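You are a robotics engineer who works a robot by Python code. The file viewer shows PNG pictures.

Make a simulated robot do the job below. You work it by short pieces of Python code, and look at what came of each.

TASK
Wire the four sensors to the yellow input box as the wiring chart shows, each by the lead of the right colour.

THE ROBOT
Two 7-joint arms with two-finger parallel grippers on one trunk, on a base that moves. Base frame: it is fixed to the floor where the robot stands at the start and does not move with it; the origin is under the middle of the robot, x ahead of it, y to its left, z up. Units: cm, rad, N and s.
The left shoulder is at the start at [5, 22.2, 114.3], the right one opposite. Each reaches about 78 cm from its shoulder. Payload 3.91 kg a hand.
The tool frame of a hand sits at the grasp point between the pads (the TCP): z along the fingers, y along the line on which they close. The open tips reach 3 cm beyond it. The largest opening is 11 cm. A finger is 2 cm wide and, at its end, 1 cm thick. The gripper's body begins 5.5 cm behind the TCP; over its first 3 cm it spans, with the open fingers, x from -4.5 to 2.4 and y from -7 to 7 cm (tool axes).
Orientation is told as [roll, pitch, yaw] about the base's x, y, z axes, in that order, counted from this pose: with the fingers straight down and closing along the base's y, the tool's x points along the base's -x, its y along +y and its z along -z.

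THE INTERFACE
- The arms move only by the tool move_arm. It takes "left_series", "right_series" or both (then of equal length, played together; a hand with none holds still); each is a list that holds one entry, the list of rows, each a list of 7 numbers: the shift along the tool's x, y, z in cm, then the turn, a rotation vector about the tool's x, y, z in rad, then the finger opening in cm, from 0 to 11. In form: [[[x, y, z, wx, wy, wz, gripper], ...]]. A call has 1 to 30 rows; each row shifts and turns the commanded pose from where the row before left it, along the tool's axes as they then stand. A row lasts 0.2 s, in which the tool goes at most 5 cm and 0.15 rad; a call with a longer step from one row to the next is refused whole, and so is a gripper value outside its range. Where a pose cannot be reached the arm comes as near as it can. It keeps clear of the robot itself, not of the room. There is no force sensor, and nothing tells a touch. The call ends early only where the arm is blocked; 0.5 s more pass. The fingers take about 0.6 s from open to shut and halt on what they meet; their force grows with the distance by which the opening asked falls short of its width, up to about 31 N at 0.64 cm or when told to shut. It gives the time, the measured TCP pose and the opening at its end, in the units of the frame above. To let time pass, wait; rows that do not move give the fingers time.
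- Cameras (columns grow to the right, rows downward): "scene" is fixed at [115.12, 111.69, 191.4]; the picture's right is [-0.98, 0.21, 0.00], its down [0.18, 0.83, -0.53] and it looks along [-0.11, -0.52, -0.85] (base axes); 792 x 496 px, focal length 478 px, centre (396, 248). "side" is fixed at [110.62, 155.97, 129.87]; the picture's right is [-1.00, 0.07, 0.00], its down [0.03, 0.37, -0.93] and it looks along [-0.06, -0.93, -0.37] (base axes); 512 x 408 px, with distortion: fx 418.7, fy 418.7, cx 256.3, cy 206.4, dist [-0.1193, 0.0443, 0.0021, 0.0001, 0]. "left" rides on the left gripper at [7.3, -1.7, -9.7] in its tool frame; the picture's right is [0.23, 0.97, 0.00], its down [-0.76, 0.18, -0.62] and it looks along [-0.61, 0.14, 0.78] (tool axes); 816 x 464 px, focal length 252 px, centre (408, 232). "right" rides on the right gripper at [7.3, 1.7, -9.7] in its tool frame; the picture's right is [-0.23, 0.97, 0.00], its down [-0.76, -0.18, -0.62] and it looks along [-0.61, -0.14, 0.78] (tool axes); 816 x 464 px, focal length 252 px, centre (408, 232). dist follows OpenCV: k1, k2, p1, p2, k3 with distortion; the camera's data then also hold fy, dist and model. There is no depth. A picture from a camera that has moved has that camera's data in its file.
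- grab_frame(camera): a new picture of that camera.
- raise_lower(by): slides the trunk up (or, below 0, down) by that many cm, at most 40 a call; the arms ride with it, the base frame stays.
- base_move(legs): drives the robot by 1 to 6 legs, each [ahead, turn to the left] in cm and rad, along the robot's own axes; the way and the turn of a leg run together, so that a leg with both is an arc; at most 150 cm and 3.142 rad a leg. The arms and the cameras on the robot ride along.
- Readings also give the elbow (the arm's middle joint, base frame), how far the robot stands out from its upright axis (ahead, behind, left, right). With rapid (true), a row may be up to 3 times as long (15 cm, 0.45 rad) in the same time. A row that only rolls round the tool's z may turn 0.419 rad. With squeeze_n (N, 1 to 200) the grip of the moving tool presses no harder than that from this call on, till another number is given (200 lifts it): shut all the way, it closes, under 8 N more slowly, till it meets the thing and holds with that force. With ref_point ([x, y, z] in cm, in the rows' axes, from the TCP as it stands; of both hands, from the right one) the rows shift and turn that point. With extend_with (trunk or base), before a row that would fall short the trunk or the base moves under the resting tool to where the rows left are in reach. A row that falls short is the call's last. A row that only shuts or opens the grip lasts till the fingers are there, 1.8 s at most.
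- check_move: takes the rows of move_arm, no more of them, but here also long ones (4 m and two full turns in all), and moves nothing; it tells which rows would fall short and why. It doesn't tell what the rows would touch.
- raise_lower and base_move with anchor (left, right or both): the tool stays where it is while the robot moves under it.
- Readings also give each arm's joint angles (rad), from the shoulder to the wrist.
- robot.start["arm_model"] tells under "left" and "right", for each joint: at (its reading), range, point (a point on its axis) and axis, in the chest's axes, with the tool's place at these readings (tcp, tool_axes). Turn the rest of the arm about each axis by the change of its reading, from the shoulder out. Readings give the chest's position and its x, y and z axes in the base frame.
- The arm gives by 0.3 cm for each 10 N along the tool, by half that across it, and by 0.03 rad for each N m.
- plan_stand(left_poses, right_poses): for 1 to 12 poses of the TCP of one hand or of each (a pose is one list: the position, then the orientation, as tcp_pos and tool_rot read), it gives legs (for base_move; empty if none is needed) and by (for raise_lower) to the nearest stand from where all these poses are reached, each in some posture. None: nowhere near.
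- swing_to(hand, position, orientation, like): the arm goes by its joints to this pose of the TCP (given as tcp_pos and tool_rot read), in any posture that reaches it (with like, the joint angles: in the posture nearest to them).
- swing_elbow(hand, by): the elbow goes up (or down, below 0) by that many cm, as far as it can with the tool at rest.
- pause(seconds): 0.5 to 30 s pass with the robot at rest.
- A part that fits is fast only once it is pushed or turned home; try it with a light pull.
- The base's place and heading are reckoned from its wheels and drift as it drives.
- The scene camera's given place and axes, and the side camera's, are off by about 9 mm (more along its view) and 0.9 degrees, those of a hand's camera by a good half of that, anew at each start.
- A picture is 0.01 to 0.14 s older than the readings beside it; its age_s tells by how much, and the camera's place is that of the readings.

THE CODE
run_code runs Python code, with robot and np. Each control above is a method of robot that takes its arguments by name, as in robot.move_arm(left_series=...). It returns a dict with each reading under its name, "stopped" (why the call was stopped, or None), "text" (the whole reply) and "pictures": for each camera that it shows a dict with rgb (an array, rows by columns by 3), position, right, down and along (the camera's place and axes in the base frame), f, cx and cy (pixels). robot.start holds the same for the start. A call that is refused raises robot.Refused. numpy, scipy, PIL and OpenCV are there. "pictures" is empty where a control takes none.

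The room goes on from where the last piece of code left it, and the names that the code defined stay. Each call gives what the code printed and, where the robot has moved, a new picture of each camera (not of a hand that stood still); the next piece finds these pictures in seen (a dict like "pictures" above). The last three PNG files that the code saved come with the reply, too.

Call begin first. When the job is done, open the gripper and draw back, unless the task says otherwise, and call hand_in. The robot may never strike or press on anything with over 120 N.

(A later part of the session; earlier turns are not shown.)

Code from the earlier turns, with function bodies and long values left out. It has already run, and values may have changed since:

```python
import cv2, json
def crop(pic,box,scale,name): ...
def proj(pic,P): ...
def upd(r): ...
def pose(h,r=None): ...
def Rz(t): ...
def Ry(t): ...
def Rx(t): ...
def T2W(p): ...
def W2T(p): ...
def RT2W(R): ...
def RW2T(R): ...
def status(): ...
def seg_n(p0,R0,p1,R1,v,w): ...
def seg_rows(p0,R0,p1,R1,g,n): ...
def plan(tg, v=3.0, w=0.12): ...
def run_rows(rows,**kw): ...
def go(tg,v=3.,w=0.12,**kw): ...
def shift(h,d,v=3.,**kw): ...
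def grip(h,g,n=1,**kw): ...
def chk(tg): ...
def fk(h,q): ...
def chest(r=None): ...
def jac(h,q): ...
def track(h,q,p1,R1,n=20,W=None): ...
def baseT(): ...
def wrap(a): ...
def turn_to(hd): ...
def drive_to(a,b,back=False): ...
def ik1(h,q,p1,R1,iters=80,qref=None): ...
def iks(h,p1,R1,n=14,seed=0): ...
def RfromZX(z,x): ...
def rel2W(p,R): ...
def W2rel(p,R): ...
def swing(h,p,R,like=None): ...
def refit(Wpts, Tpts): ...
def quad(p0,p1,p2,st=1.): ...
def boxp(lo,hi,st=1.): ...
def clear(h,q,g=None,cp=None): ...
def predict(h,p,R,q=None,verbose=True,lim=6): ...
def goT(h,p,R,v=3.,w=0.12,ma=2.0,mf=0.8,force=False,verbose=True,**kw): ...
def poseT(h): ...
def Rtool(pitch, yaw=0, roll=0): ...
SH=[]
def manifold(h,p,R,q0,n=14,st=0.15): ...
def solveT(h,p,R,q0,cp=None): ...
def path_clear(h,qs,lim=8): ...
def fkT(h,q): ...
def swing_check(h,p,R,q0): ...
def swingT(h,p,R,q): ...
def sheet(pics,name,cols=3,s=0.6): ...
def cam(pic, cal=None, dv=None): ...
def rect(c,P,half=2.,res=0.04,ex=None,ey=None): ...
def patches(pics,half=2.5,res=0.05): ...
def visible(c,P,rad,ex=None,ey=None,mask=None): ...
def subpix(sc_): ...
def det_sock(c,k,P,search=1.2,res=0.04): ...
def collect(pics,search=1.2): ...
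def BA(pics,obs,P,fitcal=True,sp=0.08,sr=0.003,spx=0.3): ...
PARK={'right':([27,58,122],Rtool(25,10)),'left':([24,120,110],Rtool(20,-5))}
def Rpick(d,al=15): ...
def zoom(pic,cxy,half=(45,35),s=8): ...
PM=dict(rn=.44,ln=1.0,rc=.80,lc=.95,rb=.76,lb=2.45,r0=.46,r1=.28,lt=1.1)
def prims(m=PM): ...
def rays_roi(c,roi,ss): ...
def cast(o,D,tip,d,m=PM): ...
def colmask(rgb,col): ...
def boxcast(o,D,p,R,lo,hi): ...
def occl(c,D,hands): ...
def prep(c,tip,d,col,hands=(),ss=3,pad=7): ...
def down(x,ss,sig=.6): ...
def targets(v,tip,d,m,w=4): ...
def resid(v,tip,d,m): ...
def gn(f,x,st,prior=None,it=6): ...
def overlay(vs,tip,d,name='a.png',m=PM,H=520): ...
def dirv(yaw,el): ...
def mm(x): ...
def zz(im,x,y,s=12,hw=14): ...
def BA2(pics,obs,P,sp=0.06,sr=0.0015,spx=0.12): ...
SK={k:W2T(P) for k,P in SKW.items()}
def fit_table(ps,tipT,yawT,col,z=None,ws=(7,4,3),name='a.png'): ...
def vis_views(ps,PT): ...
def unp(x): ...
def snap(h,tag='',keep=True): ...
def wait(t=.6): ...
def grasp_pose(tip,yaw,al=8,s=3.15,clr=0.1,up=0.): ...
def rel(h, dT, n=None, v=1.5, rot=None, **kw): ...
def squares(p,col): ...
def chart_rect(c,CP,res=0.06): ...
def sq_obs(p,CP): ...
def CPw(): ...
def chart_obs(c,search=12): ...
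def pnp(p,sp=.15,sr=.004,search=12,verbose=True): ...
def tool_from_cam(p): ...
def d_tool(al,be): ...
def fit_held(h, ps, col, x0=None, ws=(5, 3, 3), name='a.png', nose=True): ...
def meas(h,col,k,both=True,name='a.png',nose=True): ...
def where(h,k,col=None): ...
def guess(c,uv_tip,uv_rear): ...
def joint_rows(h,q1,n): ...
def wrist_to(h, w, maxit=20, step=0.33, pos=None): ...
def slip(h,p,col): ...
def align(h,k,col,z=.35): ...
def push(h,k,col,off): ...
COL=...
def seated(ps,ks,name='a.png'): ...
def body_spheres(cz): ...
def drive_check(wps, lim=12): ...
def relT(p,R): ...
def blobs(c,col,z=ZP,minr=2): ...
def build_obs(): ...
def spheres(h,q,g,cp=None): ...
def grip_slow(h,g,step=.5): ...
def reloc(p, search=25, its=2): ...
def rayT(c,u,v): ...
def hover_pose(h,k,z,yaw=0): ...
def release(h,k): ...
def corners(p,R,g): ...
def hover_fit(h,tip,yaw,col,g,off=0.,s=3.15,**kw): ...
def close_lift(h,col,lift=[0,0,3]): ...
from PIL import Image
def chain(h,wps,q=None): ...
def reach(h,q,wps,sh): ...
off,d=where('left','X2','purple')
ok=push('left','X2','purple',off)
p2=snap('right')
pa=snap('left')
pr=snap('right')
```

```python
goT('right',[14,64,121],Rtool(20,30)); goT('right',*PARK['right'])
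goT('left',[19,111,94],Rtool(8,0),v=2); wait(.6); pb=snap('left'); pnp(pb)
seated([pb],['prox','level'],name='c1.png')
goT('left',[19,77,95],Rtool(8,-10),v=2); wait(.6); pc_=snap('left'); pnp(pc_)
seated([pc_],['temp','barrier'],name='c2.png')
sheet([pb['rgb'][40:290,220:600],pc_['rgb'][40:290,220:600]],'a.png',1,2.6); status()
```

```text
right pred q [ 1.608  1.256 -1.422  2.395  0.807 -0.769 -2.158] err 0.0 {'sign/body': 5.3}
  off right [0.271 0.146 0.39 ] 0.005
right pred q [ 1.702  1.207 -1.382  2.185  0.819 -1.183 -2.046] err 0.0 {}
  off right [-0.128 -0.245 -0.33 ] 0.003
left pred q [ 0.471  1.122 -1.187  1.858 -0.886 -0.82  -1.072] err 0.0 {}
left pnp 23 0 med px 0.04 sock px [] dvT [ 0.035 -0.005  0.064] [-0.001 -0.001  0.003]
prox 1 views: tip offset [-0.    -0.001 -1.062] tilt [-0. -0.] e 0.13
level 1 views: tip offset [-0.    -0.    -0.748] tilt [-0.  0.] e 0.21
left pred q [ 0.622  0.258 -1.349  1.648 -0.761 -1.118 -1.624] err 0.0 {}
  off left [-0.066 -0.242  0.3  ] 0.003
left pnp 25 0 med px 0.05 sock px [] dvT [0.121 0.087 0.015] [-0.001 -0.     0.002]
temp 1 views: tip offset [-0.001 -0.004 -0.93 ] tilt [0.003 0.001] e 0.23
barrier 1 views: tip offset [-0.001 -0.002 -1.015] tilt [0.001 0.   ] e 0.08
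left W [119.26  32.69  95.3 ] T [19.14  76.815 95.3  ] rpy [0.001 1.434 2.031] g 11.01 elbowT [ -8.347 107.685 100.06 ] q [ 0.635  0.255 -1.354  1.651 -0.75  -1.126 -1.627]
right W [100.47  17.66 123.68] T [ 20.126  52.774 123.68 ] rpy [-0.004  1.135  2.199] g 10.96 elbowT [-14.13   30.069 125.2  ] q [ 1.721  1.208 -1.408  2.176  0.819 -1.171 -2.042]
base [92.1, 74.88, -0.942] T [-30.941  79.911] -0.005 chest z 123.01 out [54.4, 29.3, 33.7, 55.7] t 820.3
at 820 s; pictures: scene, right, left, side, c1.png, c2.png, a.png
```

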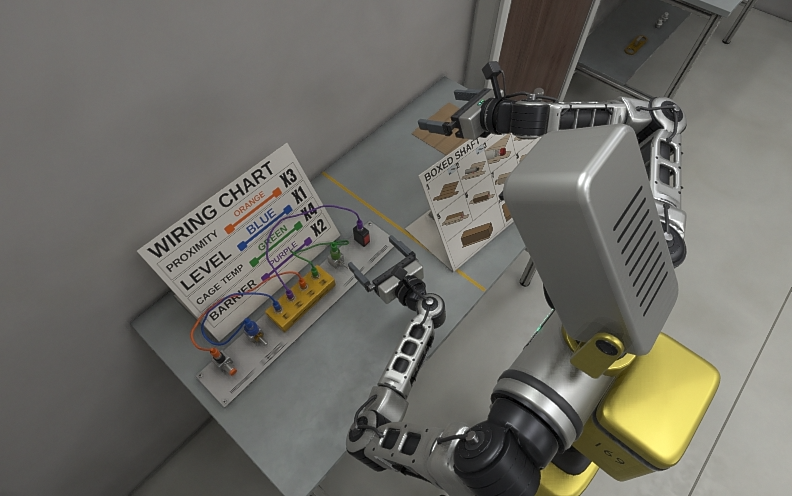

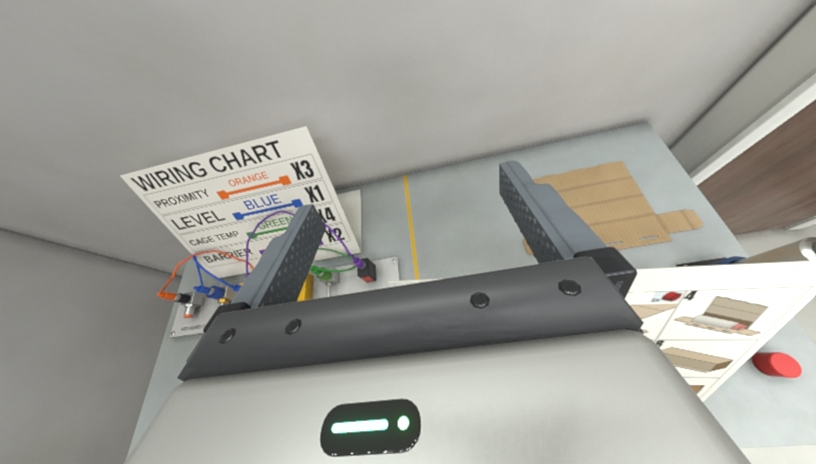

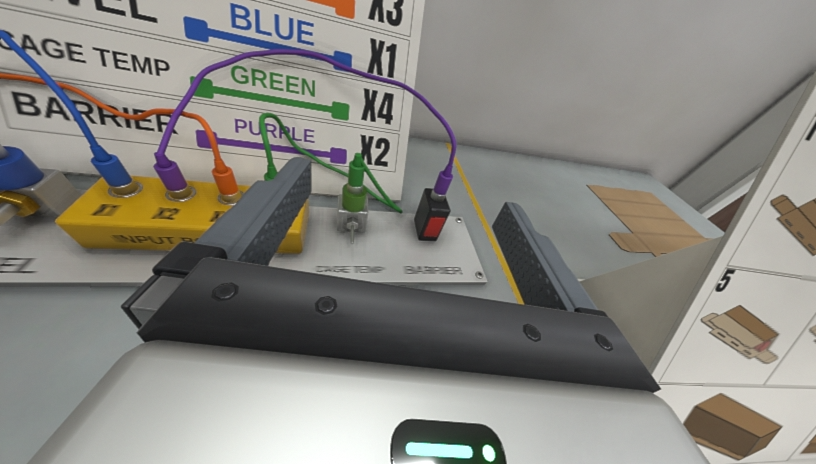

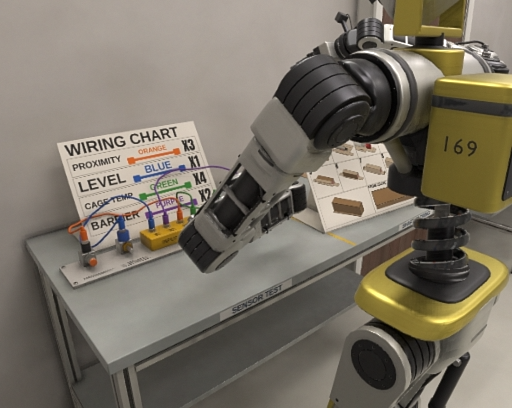

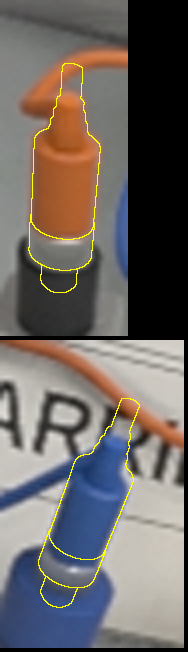

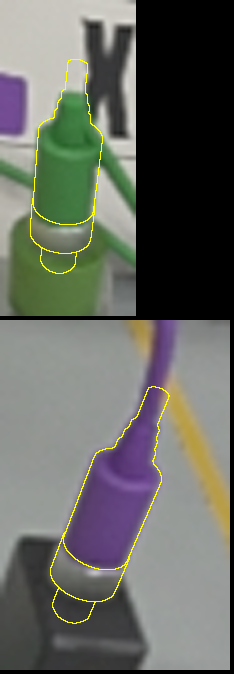

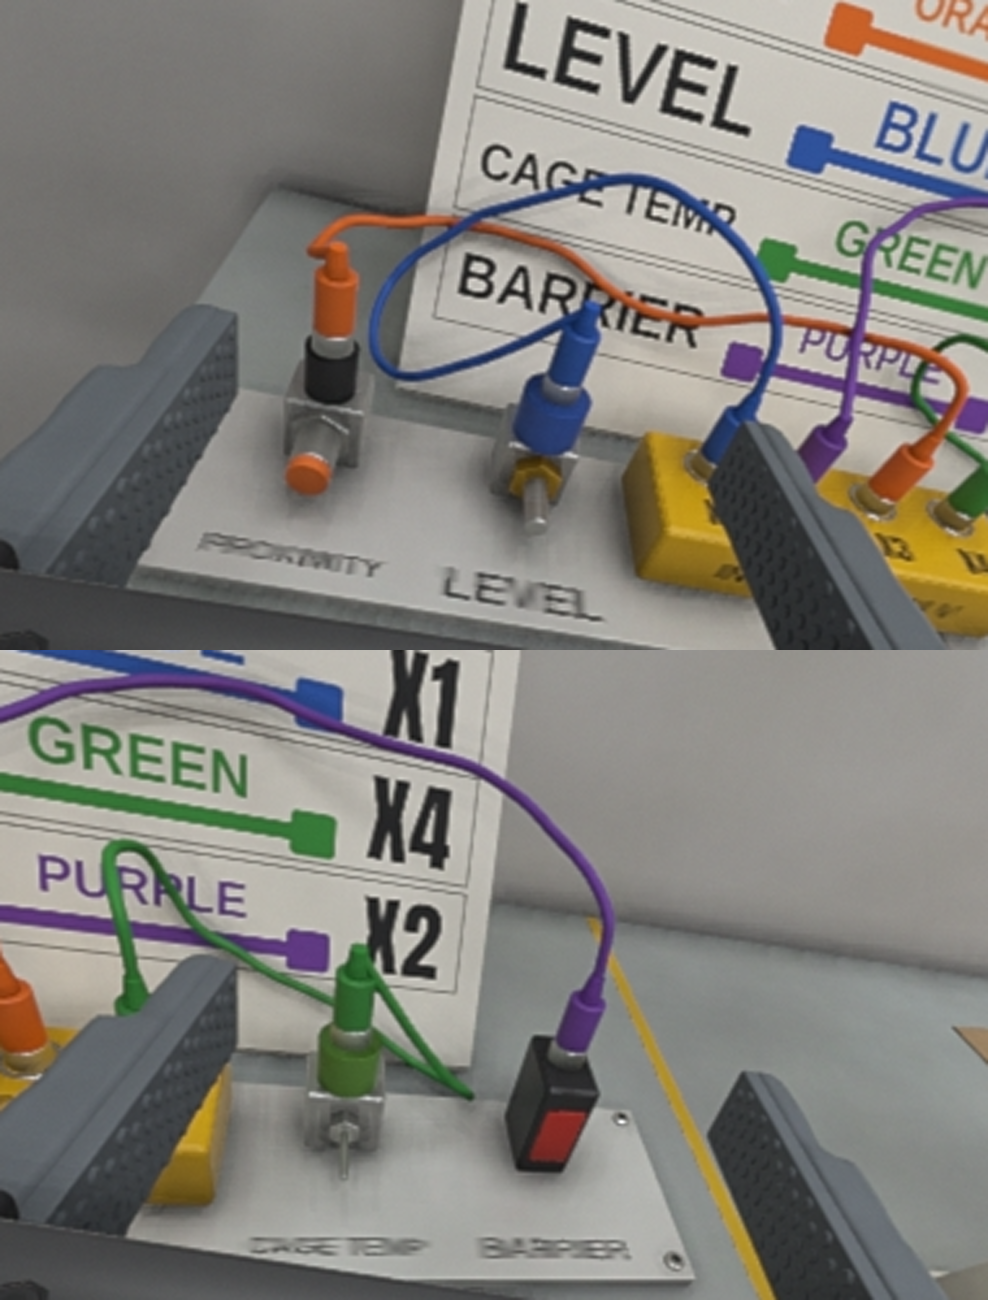

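```python
goT('left',[19,95,95],Rtool(8,0),v=2.5)
goT('left',[23.5,106.5,91],Rtool(6,0),v=2); wait(.6); q1=snap('left'); pnp(q1)
goT('left',[23.5,111,91],Rtool(6,-12),v=2); wait(.6); q2=snap('left'); pnp(q2)
for q_ in (q1,q2): seated([q_],['level'],name='c1.png')
seated([q1,q2],['level','prox'],name='c1.png')
# manual check: project rings of the nut top/bottom for a seated plug
print(PM)
ims=[]
for q_ in (q1,q2):
    c=cam(q_)
    for k in ('level','prox'):
        u,v=proj(c,T2W(SK[k]+[0,0,1.8])); u,v=int(u),int(v); S=7
        im=cv2.resize(q_['rgb'][v-45:v+45,u-30:u+30],None,fx=S,fy=S,interpolation=cv2.INTER_CUBIC).copy()
        ims.append(im)
Image.fromarray(np.hstack(ims)).save('a.png')
```

```text
left pred q [ 0.543  0.718 -1.255  1.911 -0.744 -1.117 -1.485] err 0.0 {}
  off left [ 0.129  0.179 -0.28 ] 0.006
left pred q [ 0.534  0.876 -1.207  1.629 -0.946 -0.81  -1.092] err 0.0 {}
  off left [0.107 0.066 0.36 ] 0.007
left pnp 22 0 med px 0.08 sock px [] dvT [ 0.056 -0.075  0.046] [-0.002 -0.     0.003]
left pred q [ 0.554  1.021 -1.221  1.527 -1.374 -0.551 -0.597] err 0.0 {'sensors/fing': 5.3}
  off left [-0.319 -0.149 -0.08 ] 0.006
left pnp 25 0 med px 0.06 sock px [] dvT [0.05  0.023 0.049] [-0.001 -0.001  0.004]
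level 1 views: tip offset [ 0.     0.002 -0.784] tilt [-0.001 -0.001] e 0.23
level 1 views: tip offset [ 0.001  0.002 -0.77 ] tilt [-0.001 -0.   ] e 0.24
level 2 views: tip offset [ 0.001  0.003 -0.768] tilt [-0.002 -0.001] e 0.23
prox 1 views: tip offset [-0.001  0.003 -1.013] tilt [-0.001 -0.002] e 0.15
{'rn': np.float64(0.46479480176951105), 'ln': np.float64(1.0545798097022594), 'rc': 0.8, 'lc': np.float64(0.930074603992912), 'rb': np.float64(0.7746393263049937), 'lb': np.float64(2.16507796360196), 'r0': np.float64(0.5249038707648811), 'r1': 0.28, 'lt': 1.1}
at 826 s; pictures: scene, left, side, c1.png, a.png
```

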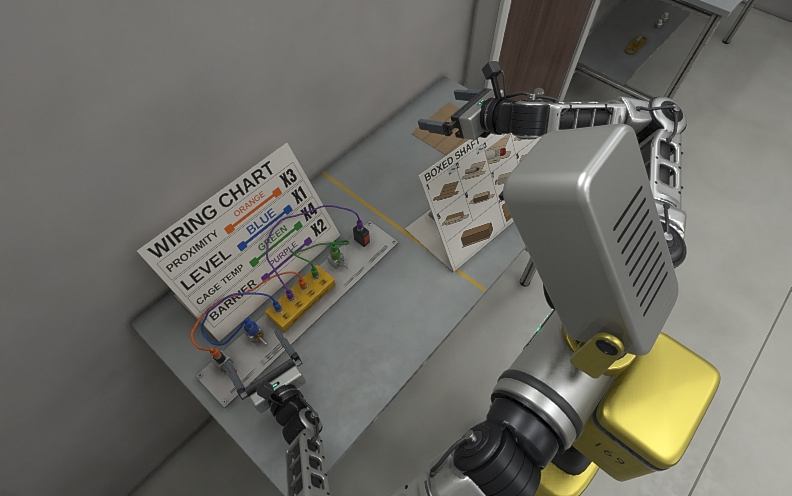

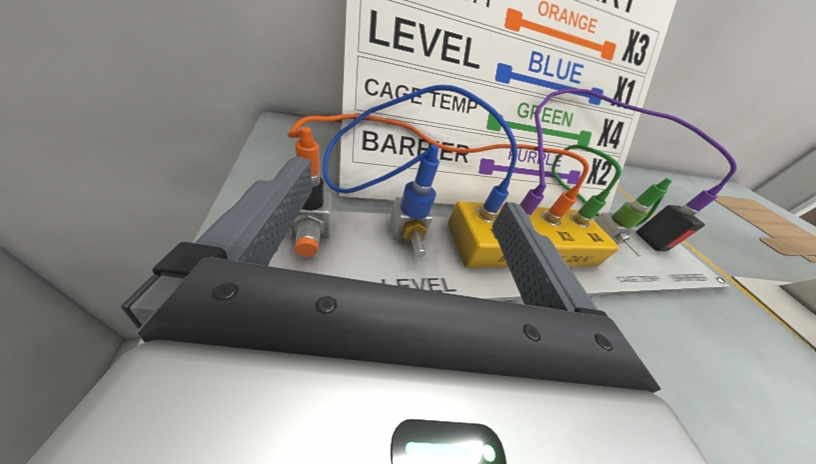

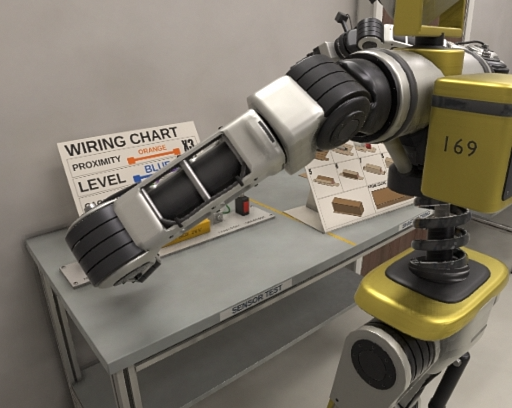

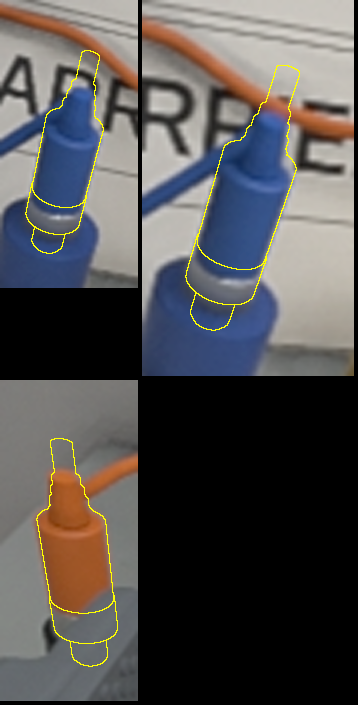

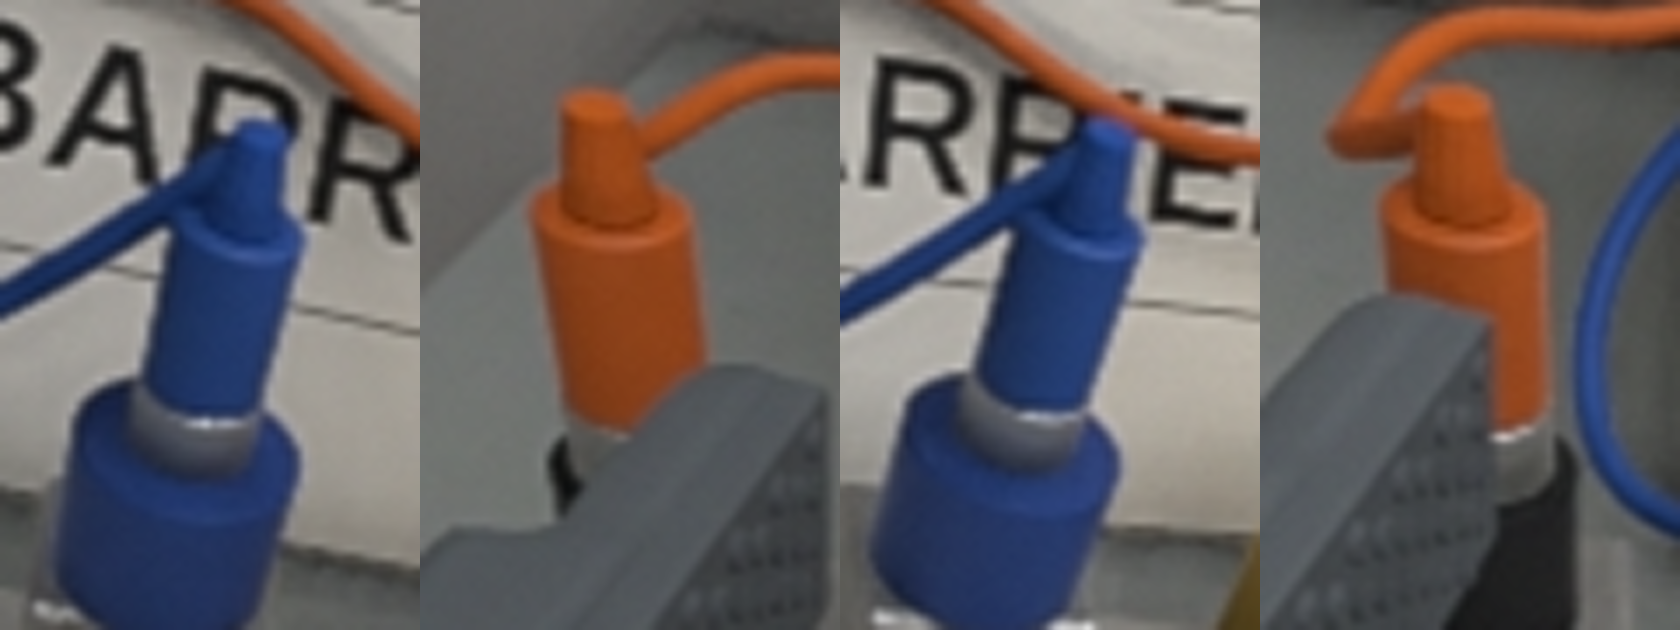

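```python
from scipy.ndimage import map_coordinates
def edge_h(pic,k):
    c=cam(pic); S=T2W(SK[k]); v=np.array(c['position'])-S; v[2]=0; v/=np.linalg.norm(v)
    zs=np.arange(0.3,2.2,.01); out=[]
    m=colmask(pic['rgb'],COL[k]).astype(float)
    im=pic['rgb'].astype(float); sat=(im.max(2)-im.min(2))
    for ang in(-.35,0,.35):
        P=S+(Rz(ang)@v)*.775+zs[:,None]*np.array([0,0,1.]); uv=np.array([proj(c,p) for p in P])
        s=map_coordinates(sat,[uv[:,1]-0.0,uv[:,0]-0.0],order=1)
        lo=s[:25].mean(); hi=s[-40:].mean(); i=np.where(s>(lo+hi)/2)[0]; 
        i=[j for j in i if (s[j:j+30]>(lo+hi)/2).all()][0]; out.append(zs[i])
    return np.round(out,2)
for nm,pic_,ks in (('q1',q1,['level','X1']),('q2',q2,['level','X1']),('pb',pb,['prox','level']),('pc',pc_,['temp','barrier']),('pa',pa,['prox','X1','X2','X3','X4'])):
    for k in ks: print(nm,k,edge_h(pic_,k))
print('expected for a fully seated plug',PM['lc']+PM['ln']-1.03)
# same fit, run on the picture taken right after the level plug's own push, for comparison
print([(i,p['tag']) for i,p in enumerate(SH) if p.get('tag')][-10:])
```

```text
q1 level [0.98 1.01 1.04]
q1 X1 [1.74 1.51 1.36]
q2 level [0.98 1.01 1.03]
q2 X1 [1.84 1.67 1.48]
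pb prox [0.95 1.   1.02]
pb level [1.01 1.05 1.06]
pc temp [1.   1.07 1.1 ]
pc barrier [1.03 1.07 1.08]
pa prox [0.97 0.99 0.98]
pa X1 [1.78 1.5  1.45]
Traceback (most recent call last):
  File "code153", line 14, in <module>
    for k in ks: print(nm,k,edge_h(pic_,k))
                            ~~~~~~^^^^^^^^
  File "code153", line 11, in edge_h
    i=[j for j in i if (s[j:j+30]>(lo+hi)/2).all()][0]; out.append(zs[i])
      ~~~~~~~~~~~~~~~~~~~~~~~~~~~~~~~~~~~~~~~~~~~~~^^^
IndexError: list index out of range
at 826 s; pictures: none, as the robot has not moved
```

```python
goT('left',[16,111,96],Rtool(10,-8),v=2); goT('left',[12,108,116],Rtool(25,-5),v=2.5)
wait(5)
pf=snap('left'); pc=snap('scene'); ps=snap('side')
s0=robot.start['pictures']['scene']['rgb']
sheet([s0[20:420,120:680],pc['rgb'][20:420,120:680]],'a.png',2,1.4)
crop(pf,(200,40,680,320),2.5,'b.png'); status()
```

```text
left pred q [ 0.474  1.295 -1.221  1.986 -0.958 -0.705 -0.967] err 0.0 {}
left pred q [ 0.953  1.56  -0.903  2.503  0.611 -0.954 -1.959] err 0.0 {}
  off left [ 0.388  0.04  -0.12 ] 0.011
left W [140.56  56.92 115.85] T [ 12.227 108.327 115.85 ] rpy [0.003 1.135 2.116] g 11.01 elbowT [-24.019 131.871 122.93 ] q [ 0.913  1.566 -0.874  2.491  0.606 -0.93  -1.962]
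right W [100.47  17.66 123.68] T [ 20.126  52.774 123.68 ] rpy [-0.004  1.135  2.199] g 10.96 elbowT [-14.13   30.069 125.2  ] q [ 1.719  1.208 -1.408  2.176  0.819 -1.171 -2.04 ]
base [92.1, 74.88, -0.942] T [-30.941  79.911] -0.005 chest z 123.02 out [54.4, 29.3, 58.2, 55.7] t 834.8
at 835 s; pictures: scene, left, side, a.png, b.png
```

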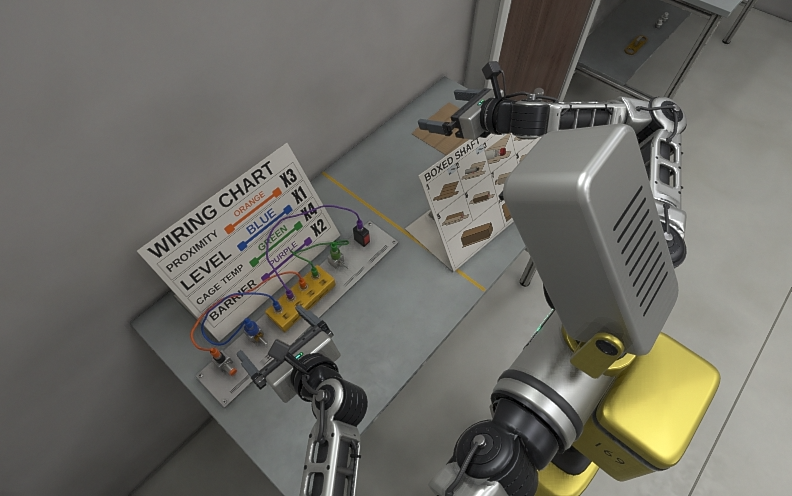

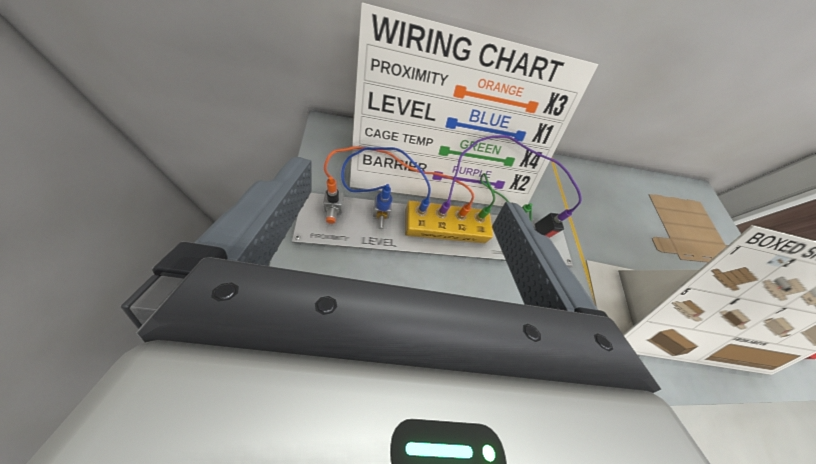

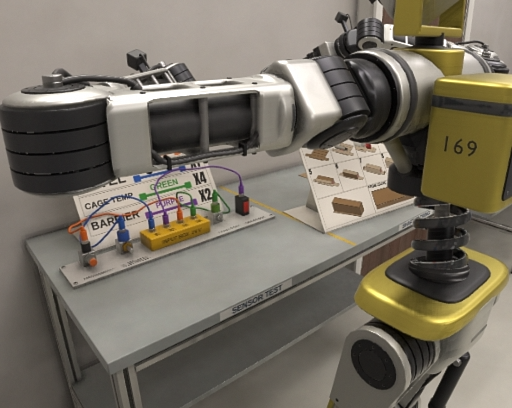

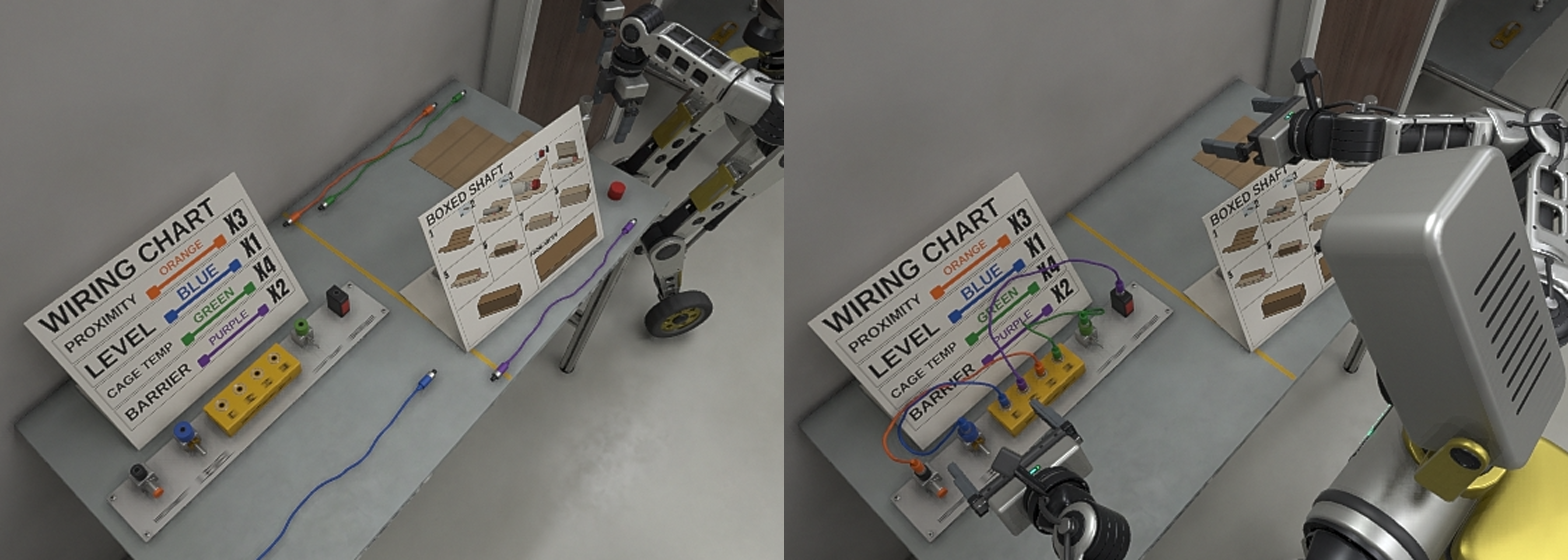

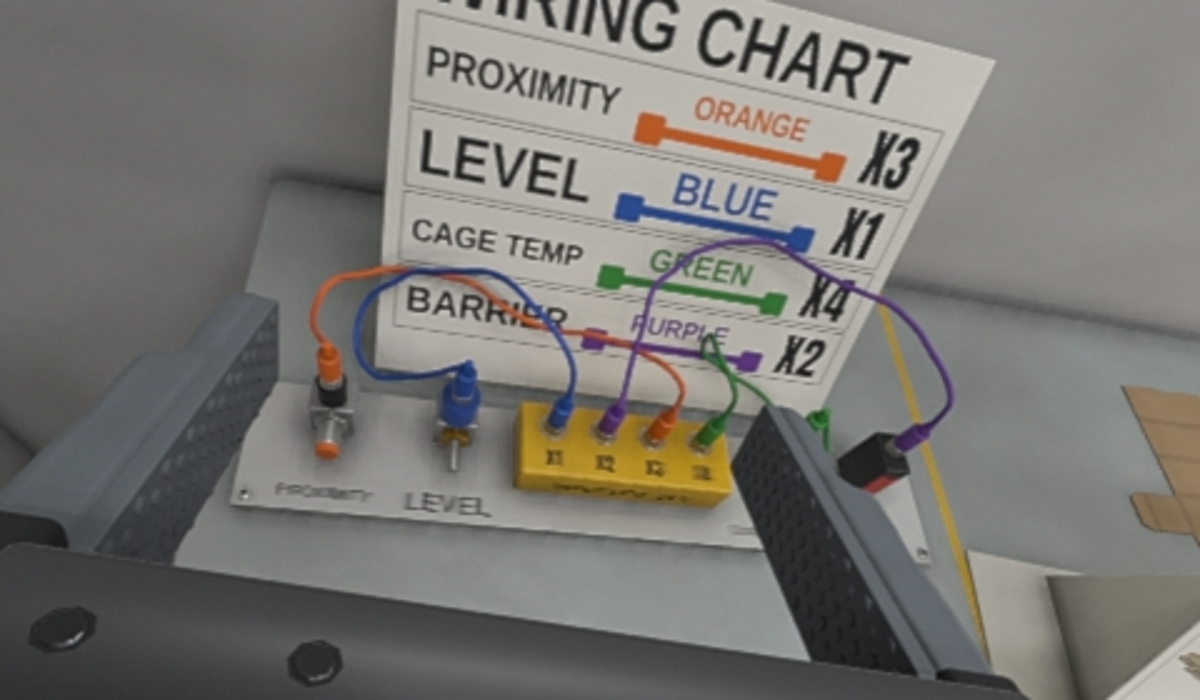

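Request:
hand_in()

```text
Handed in.
```

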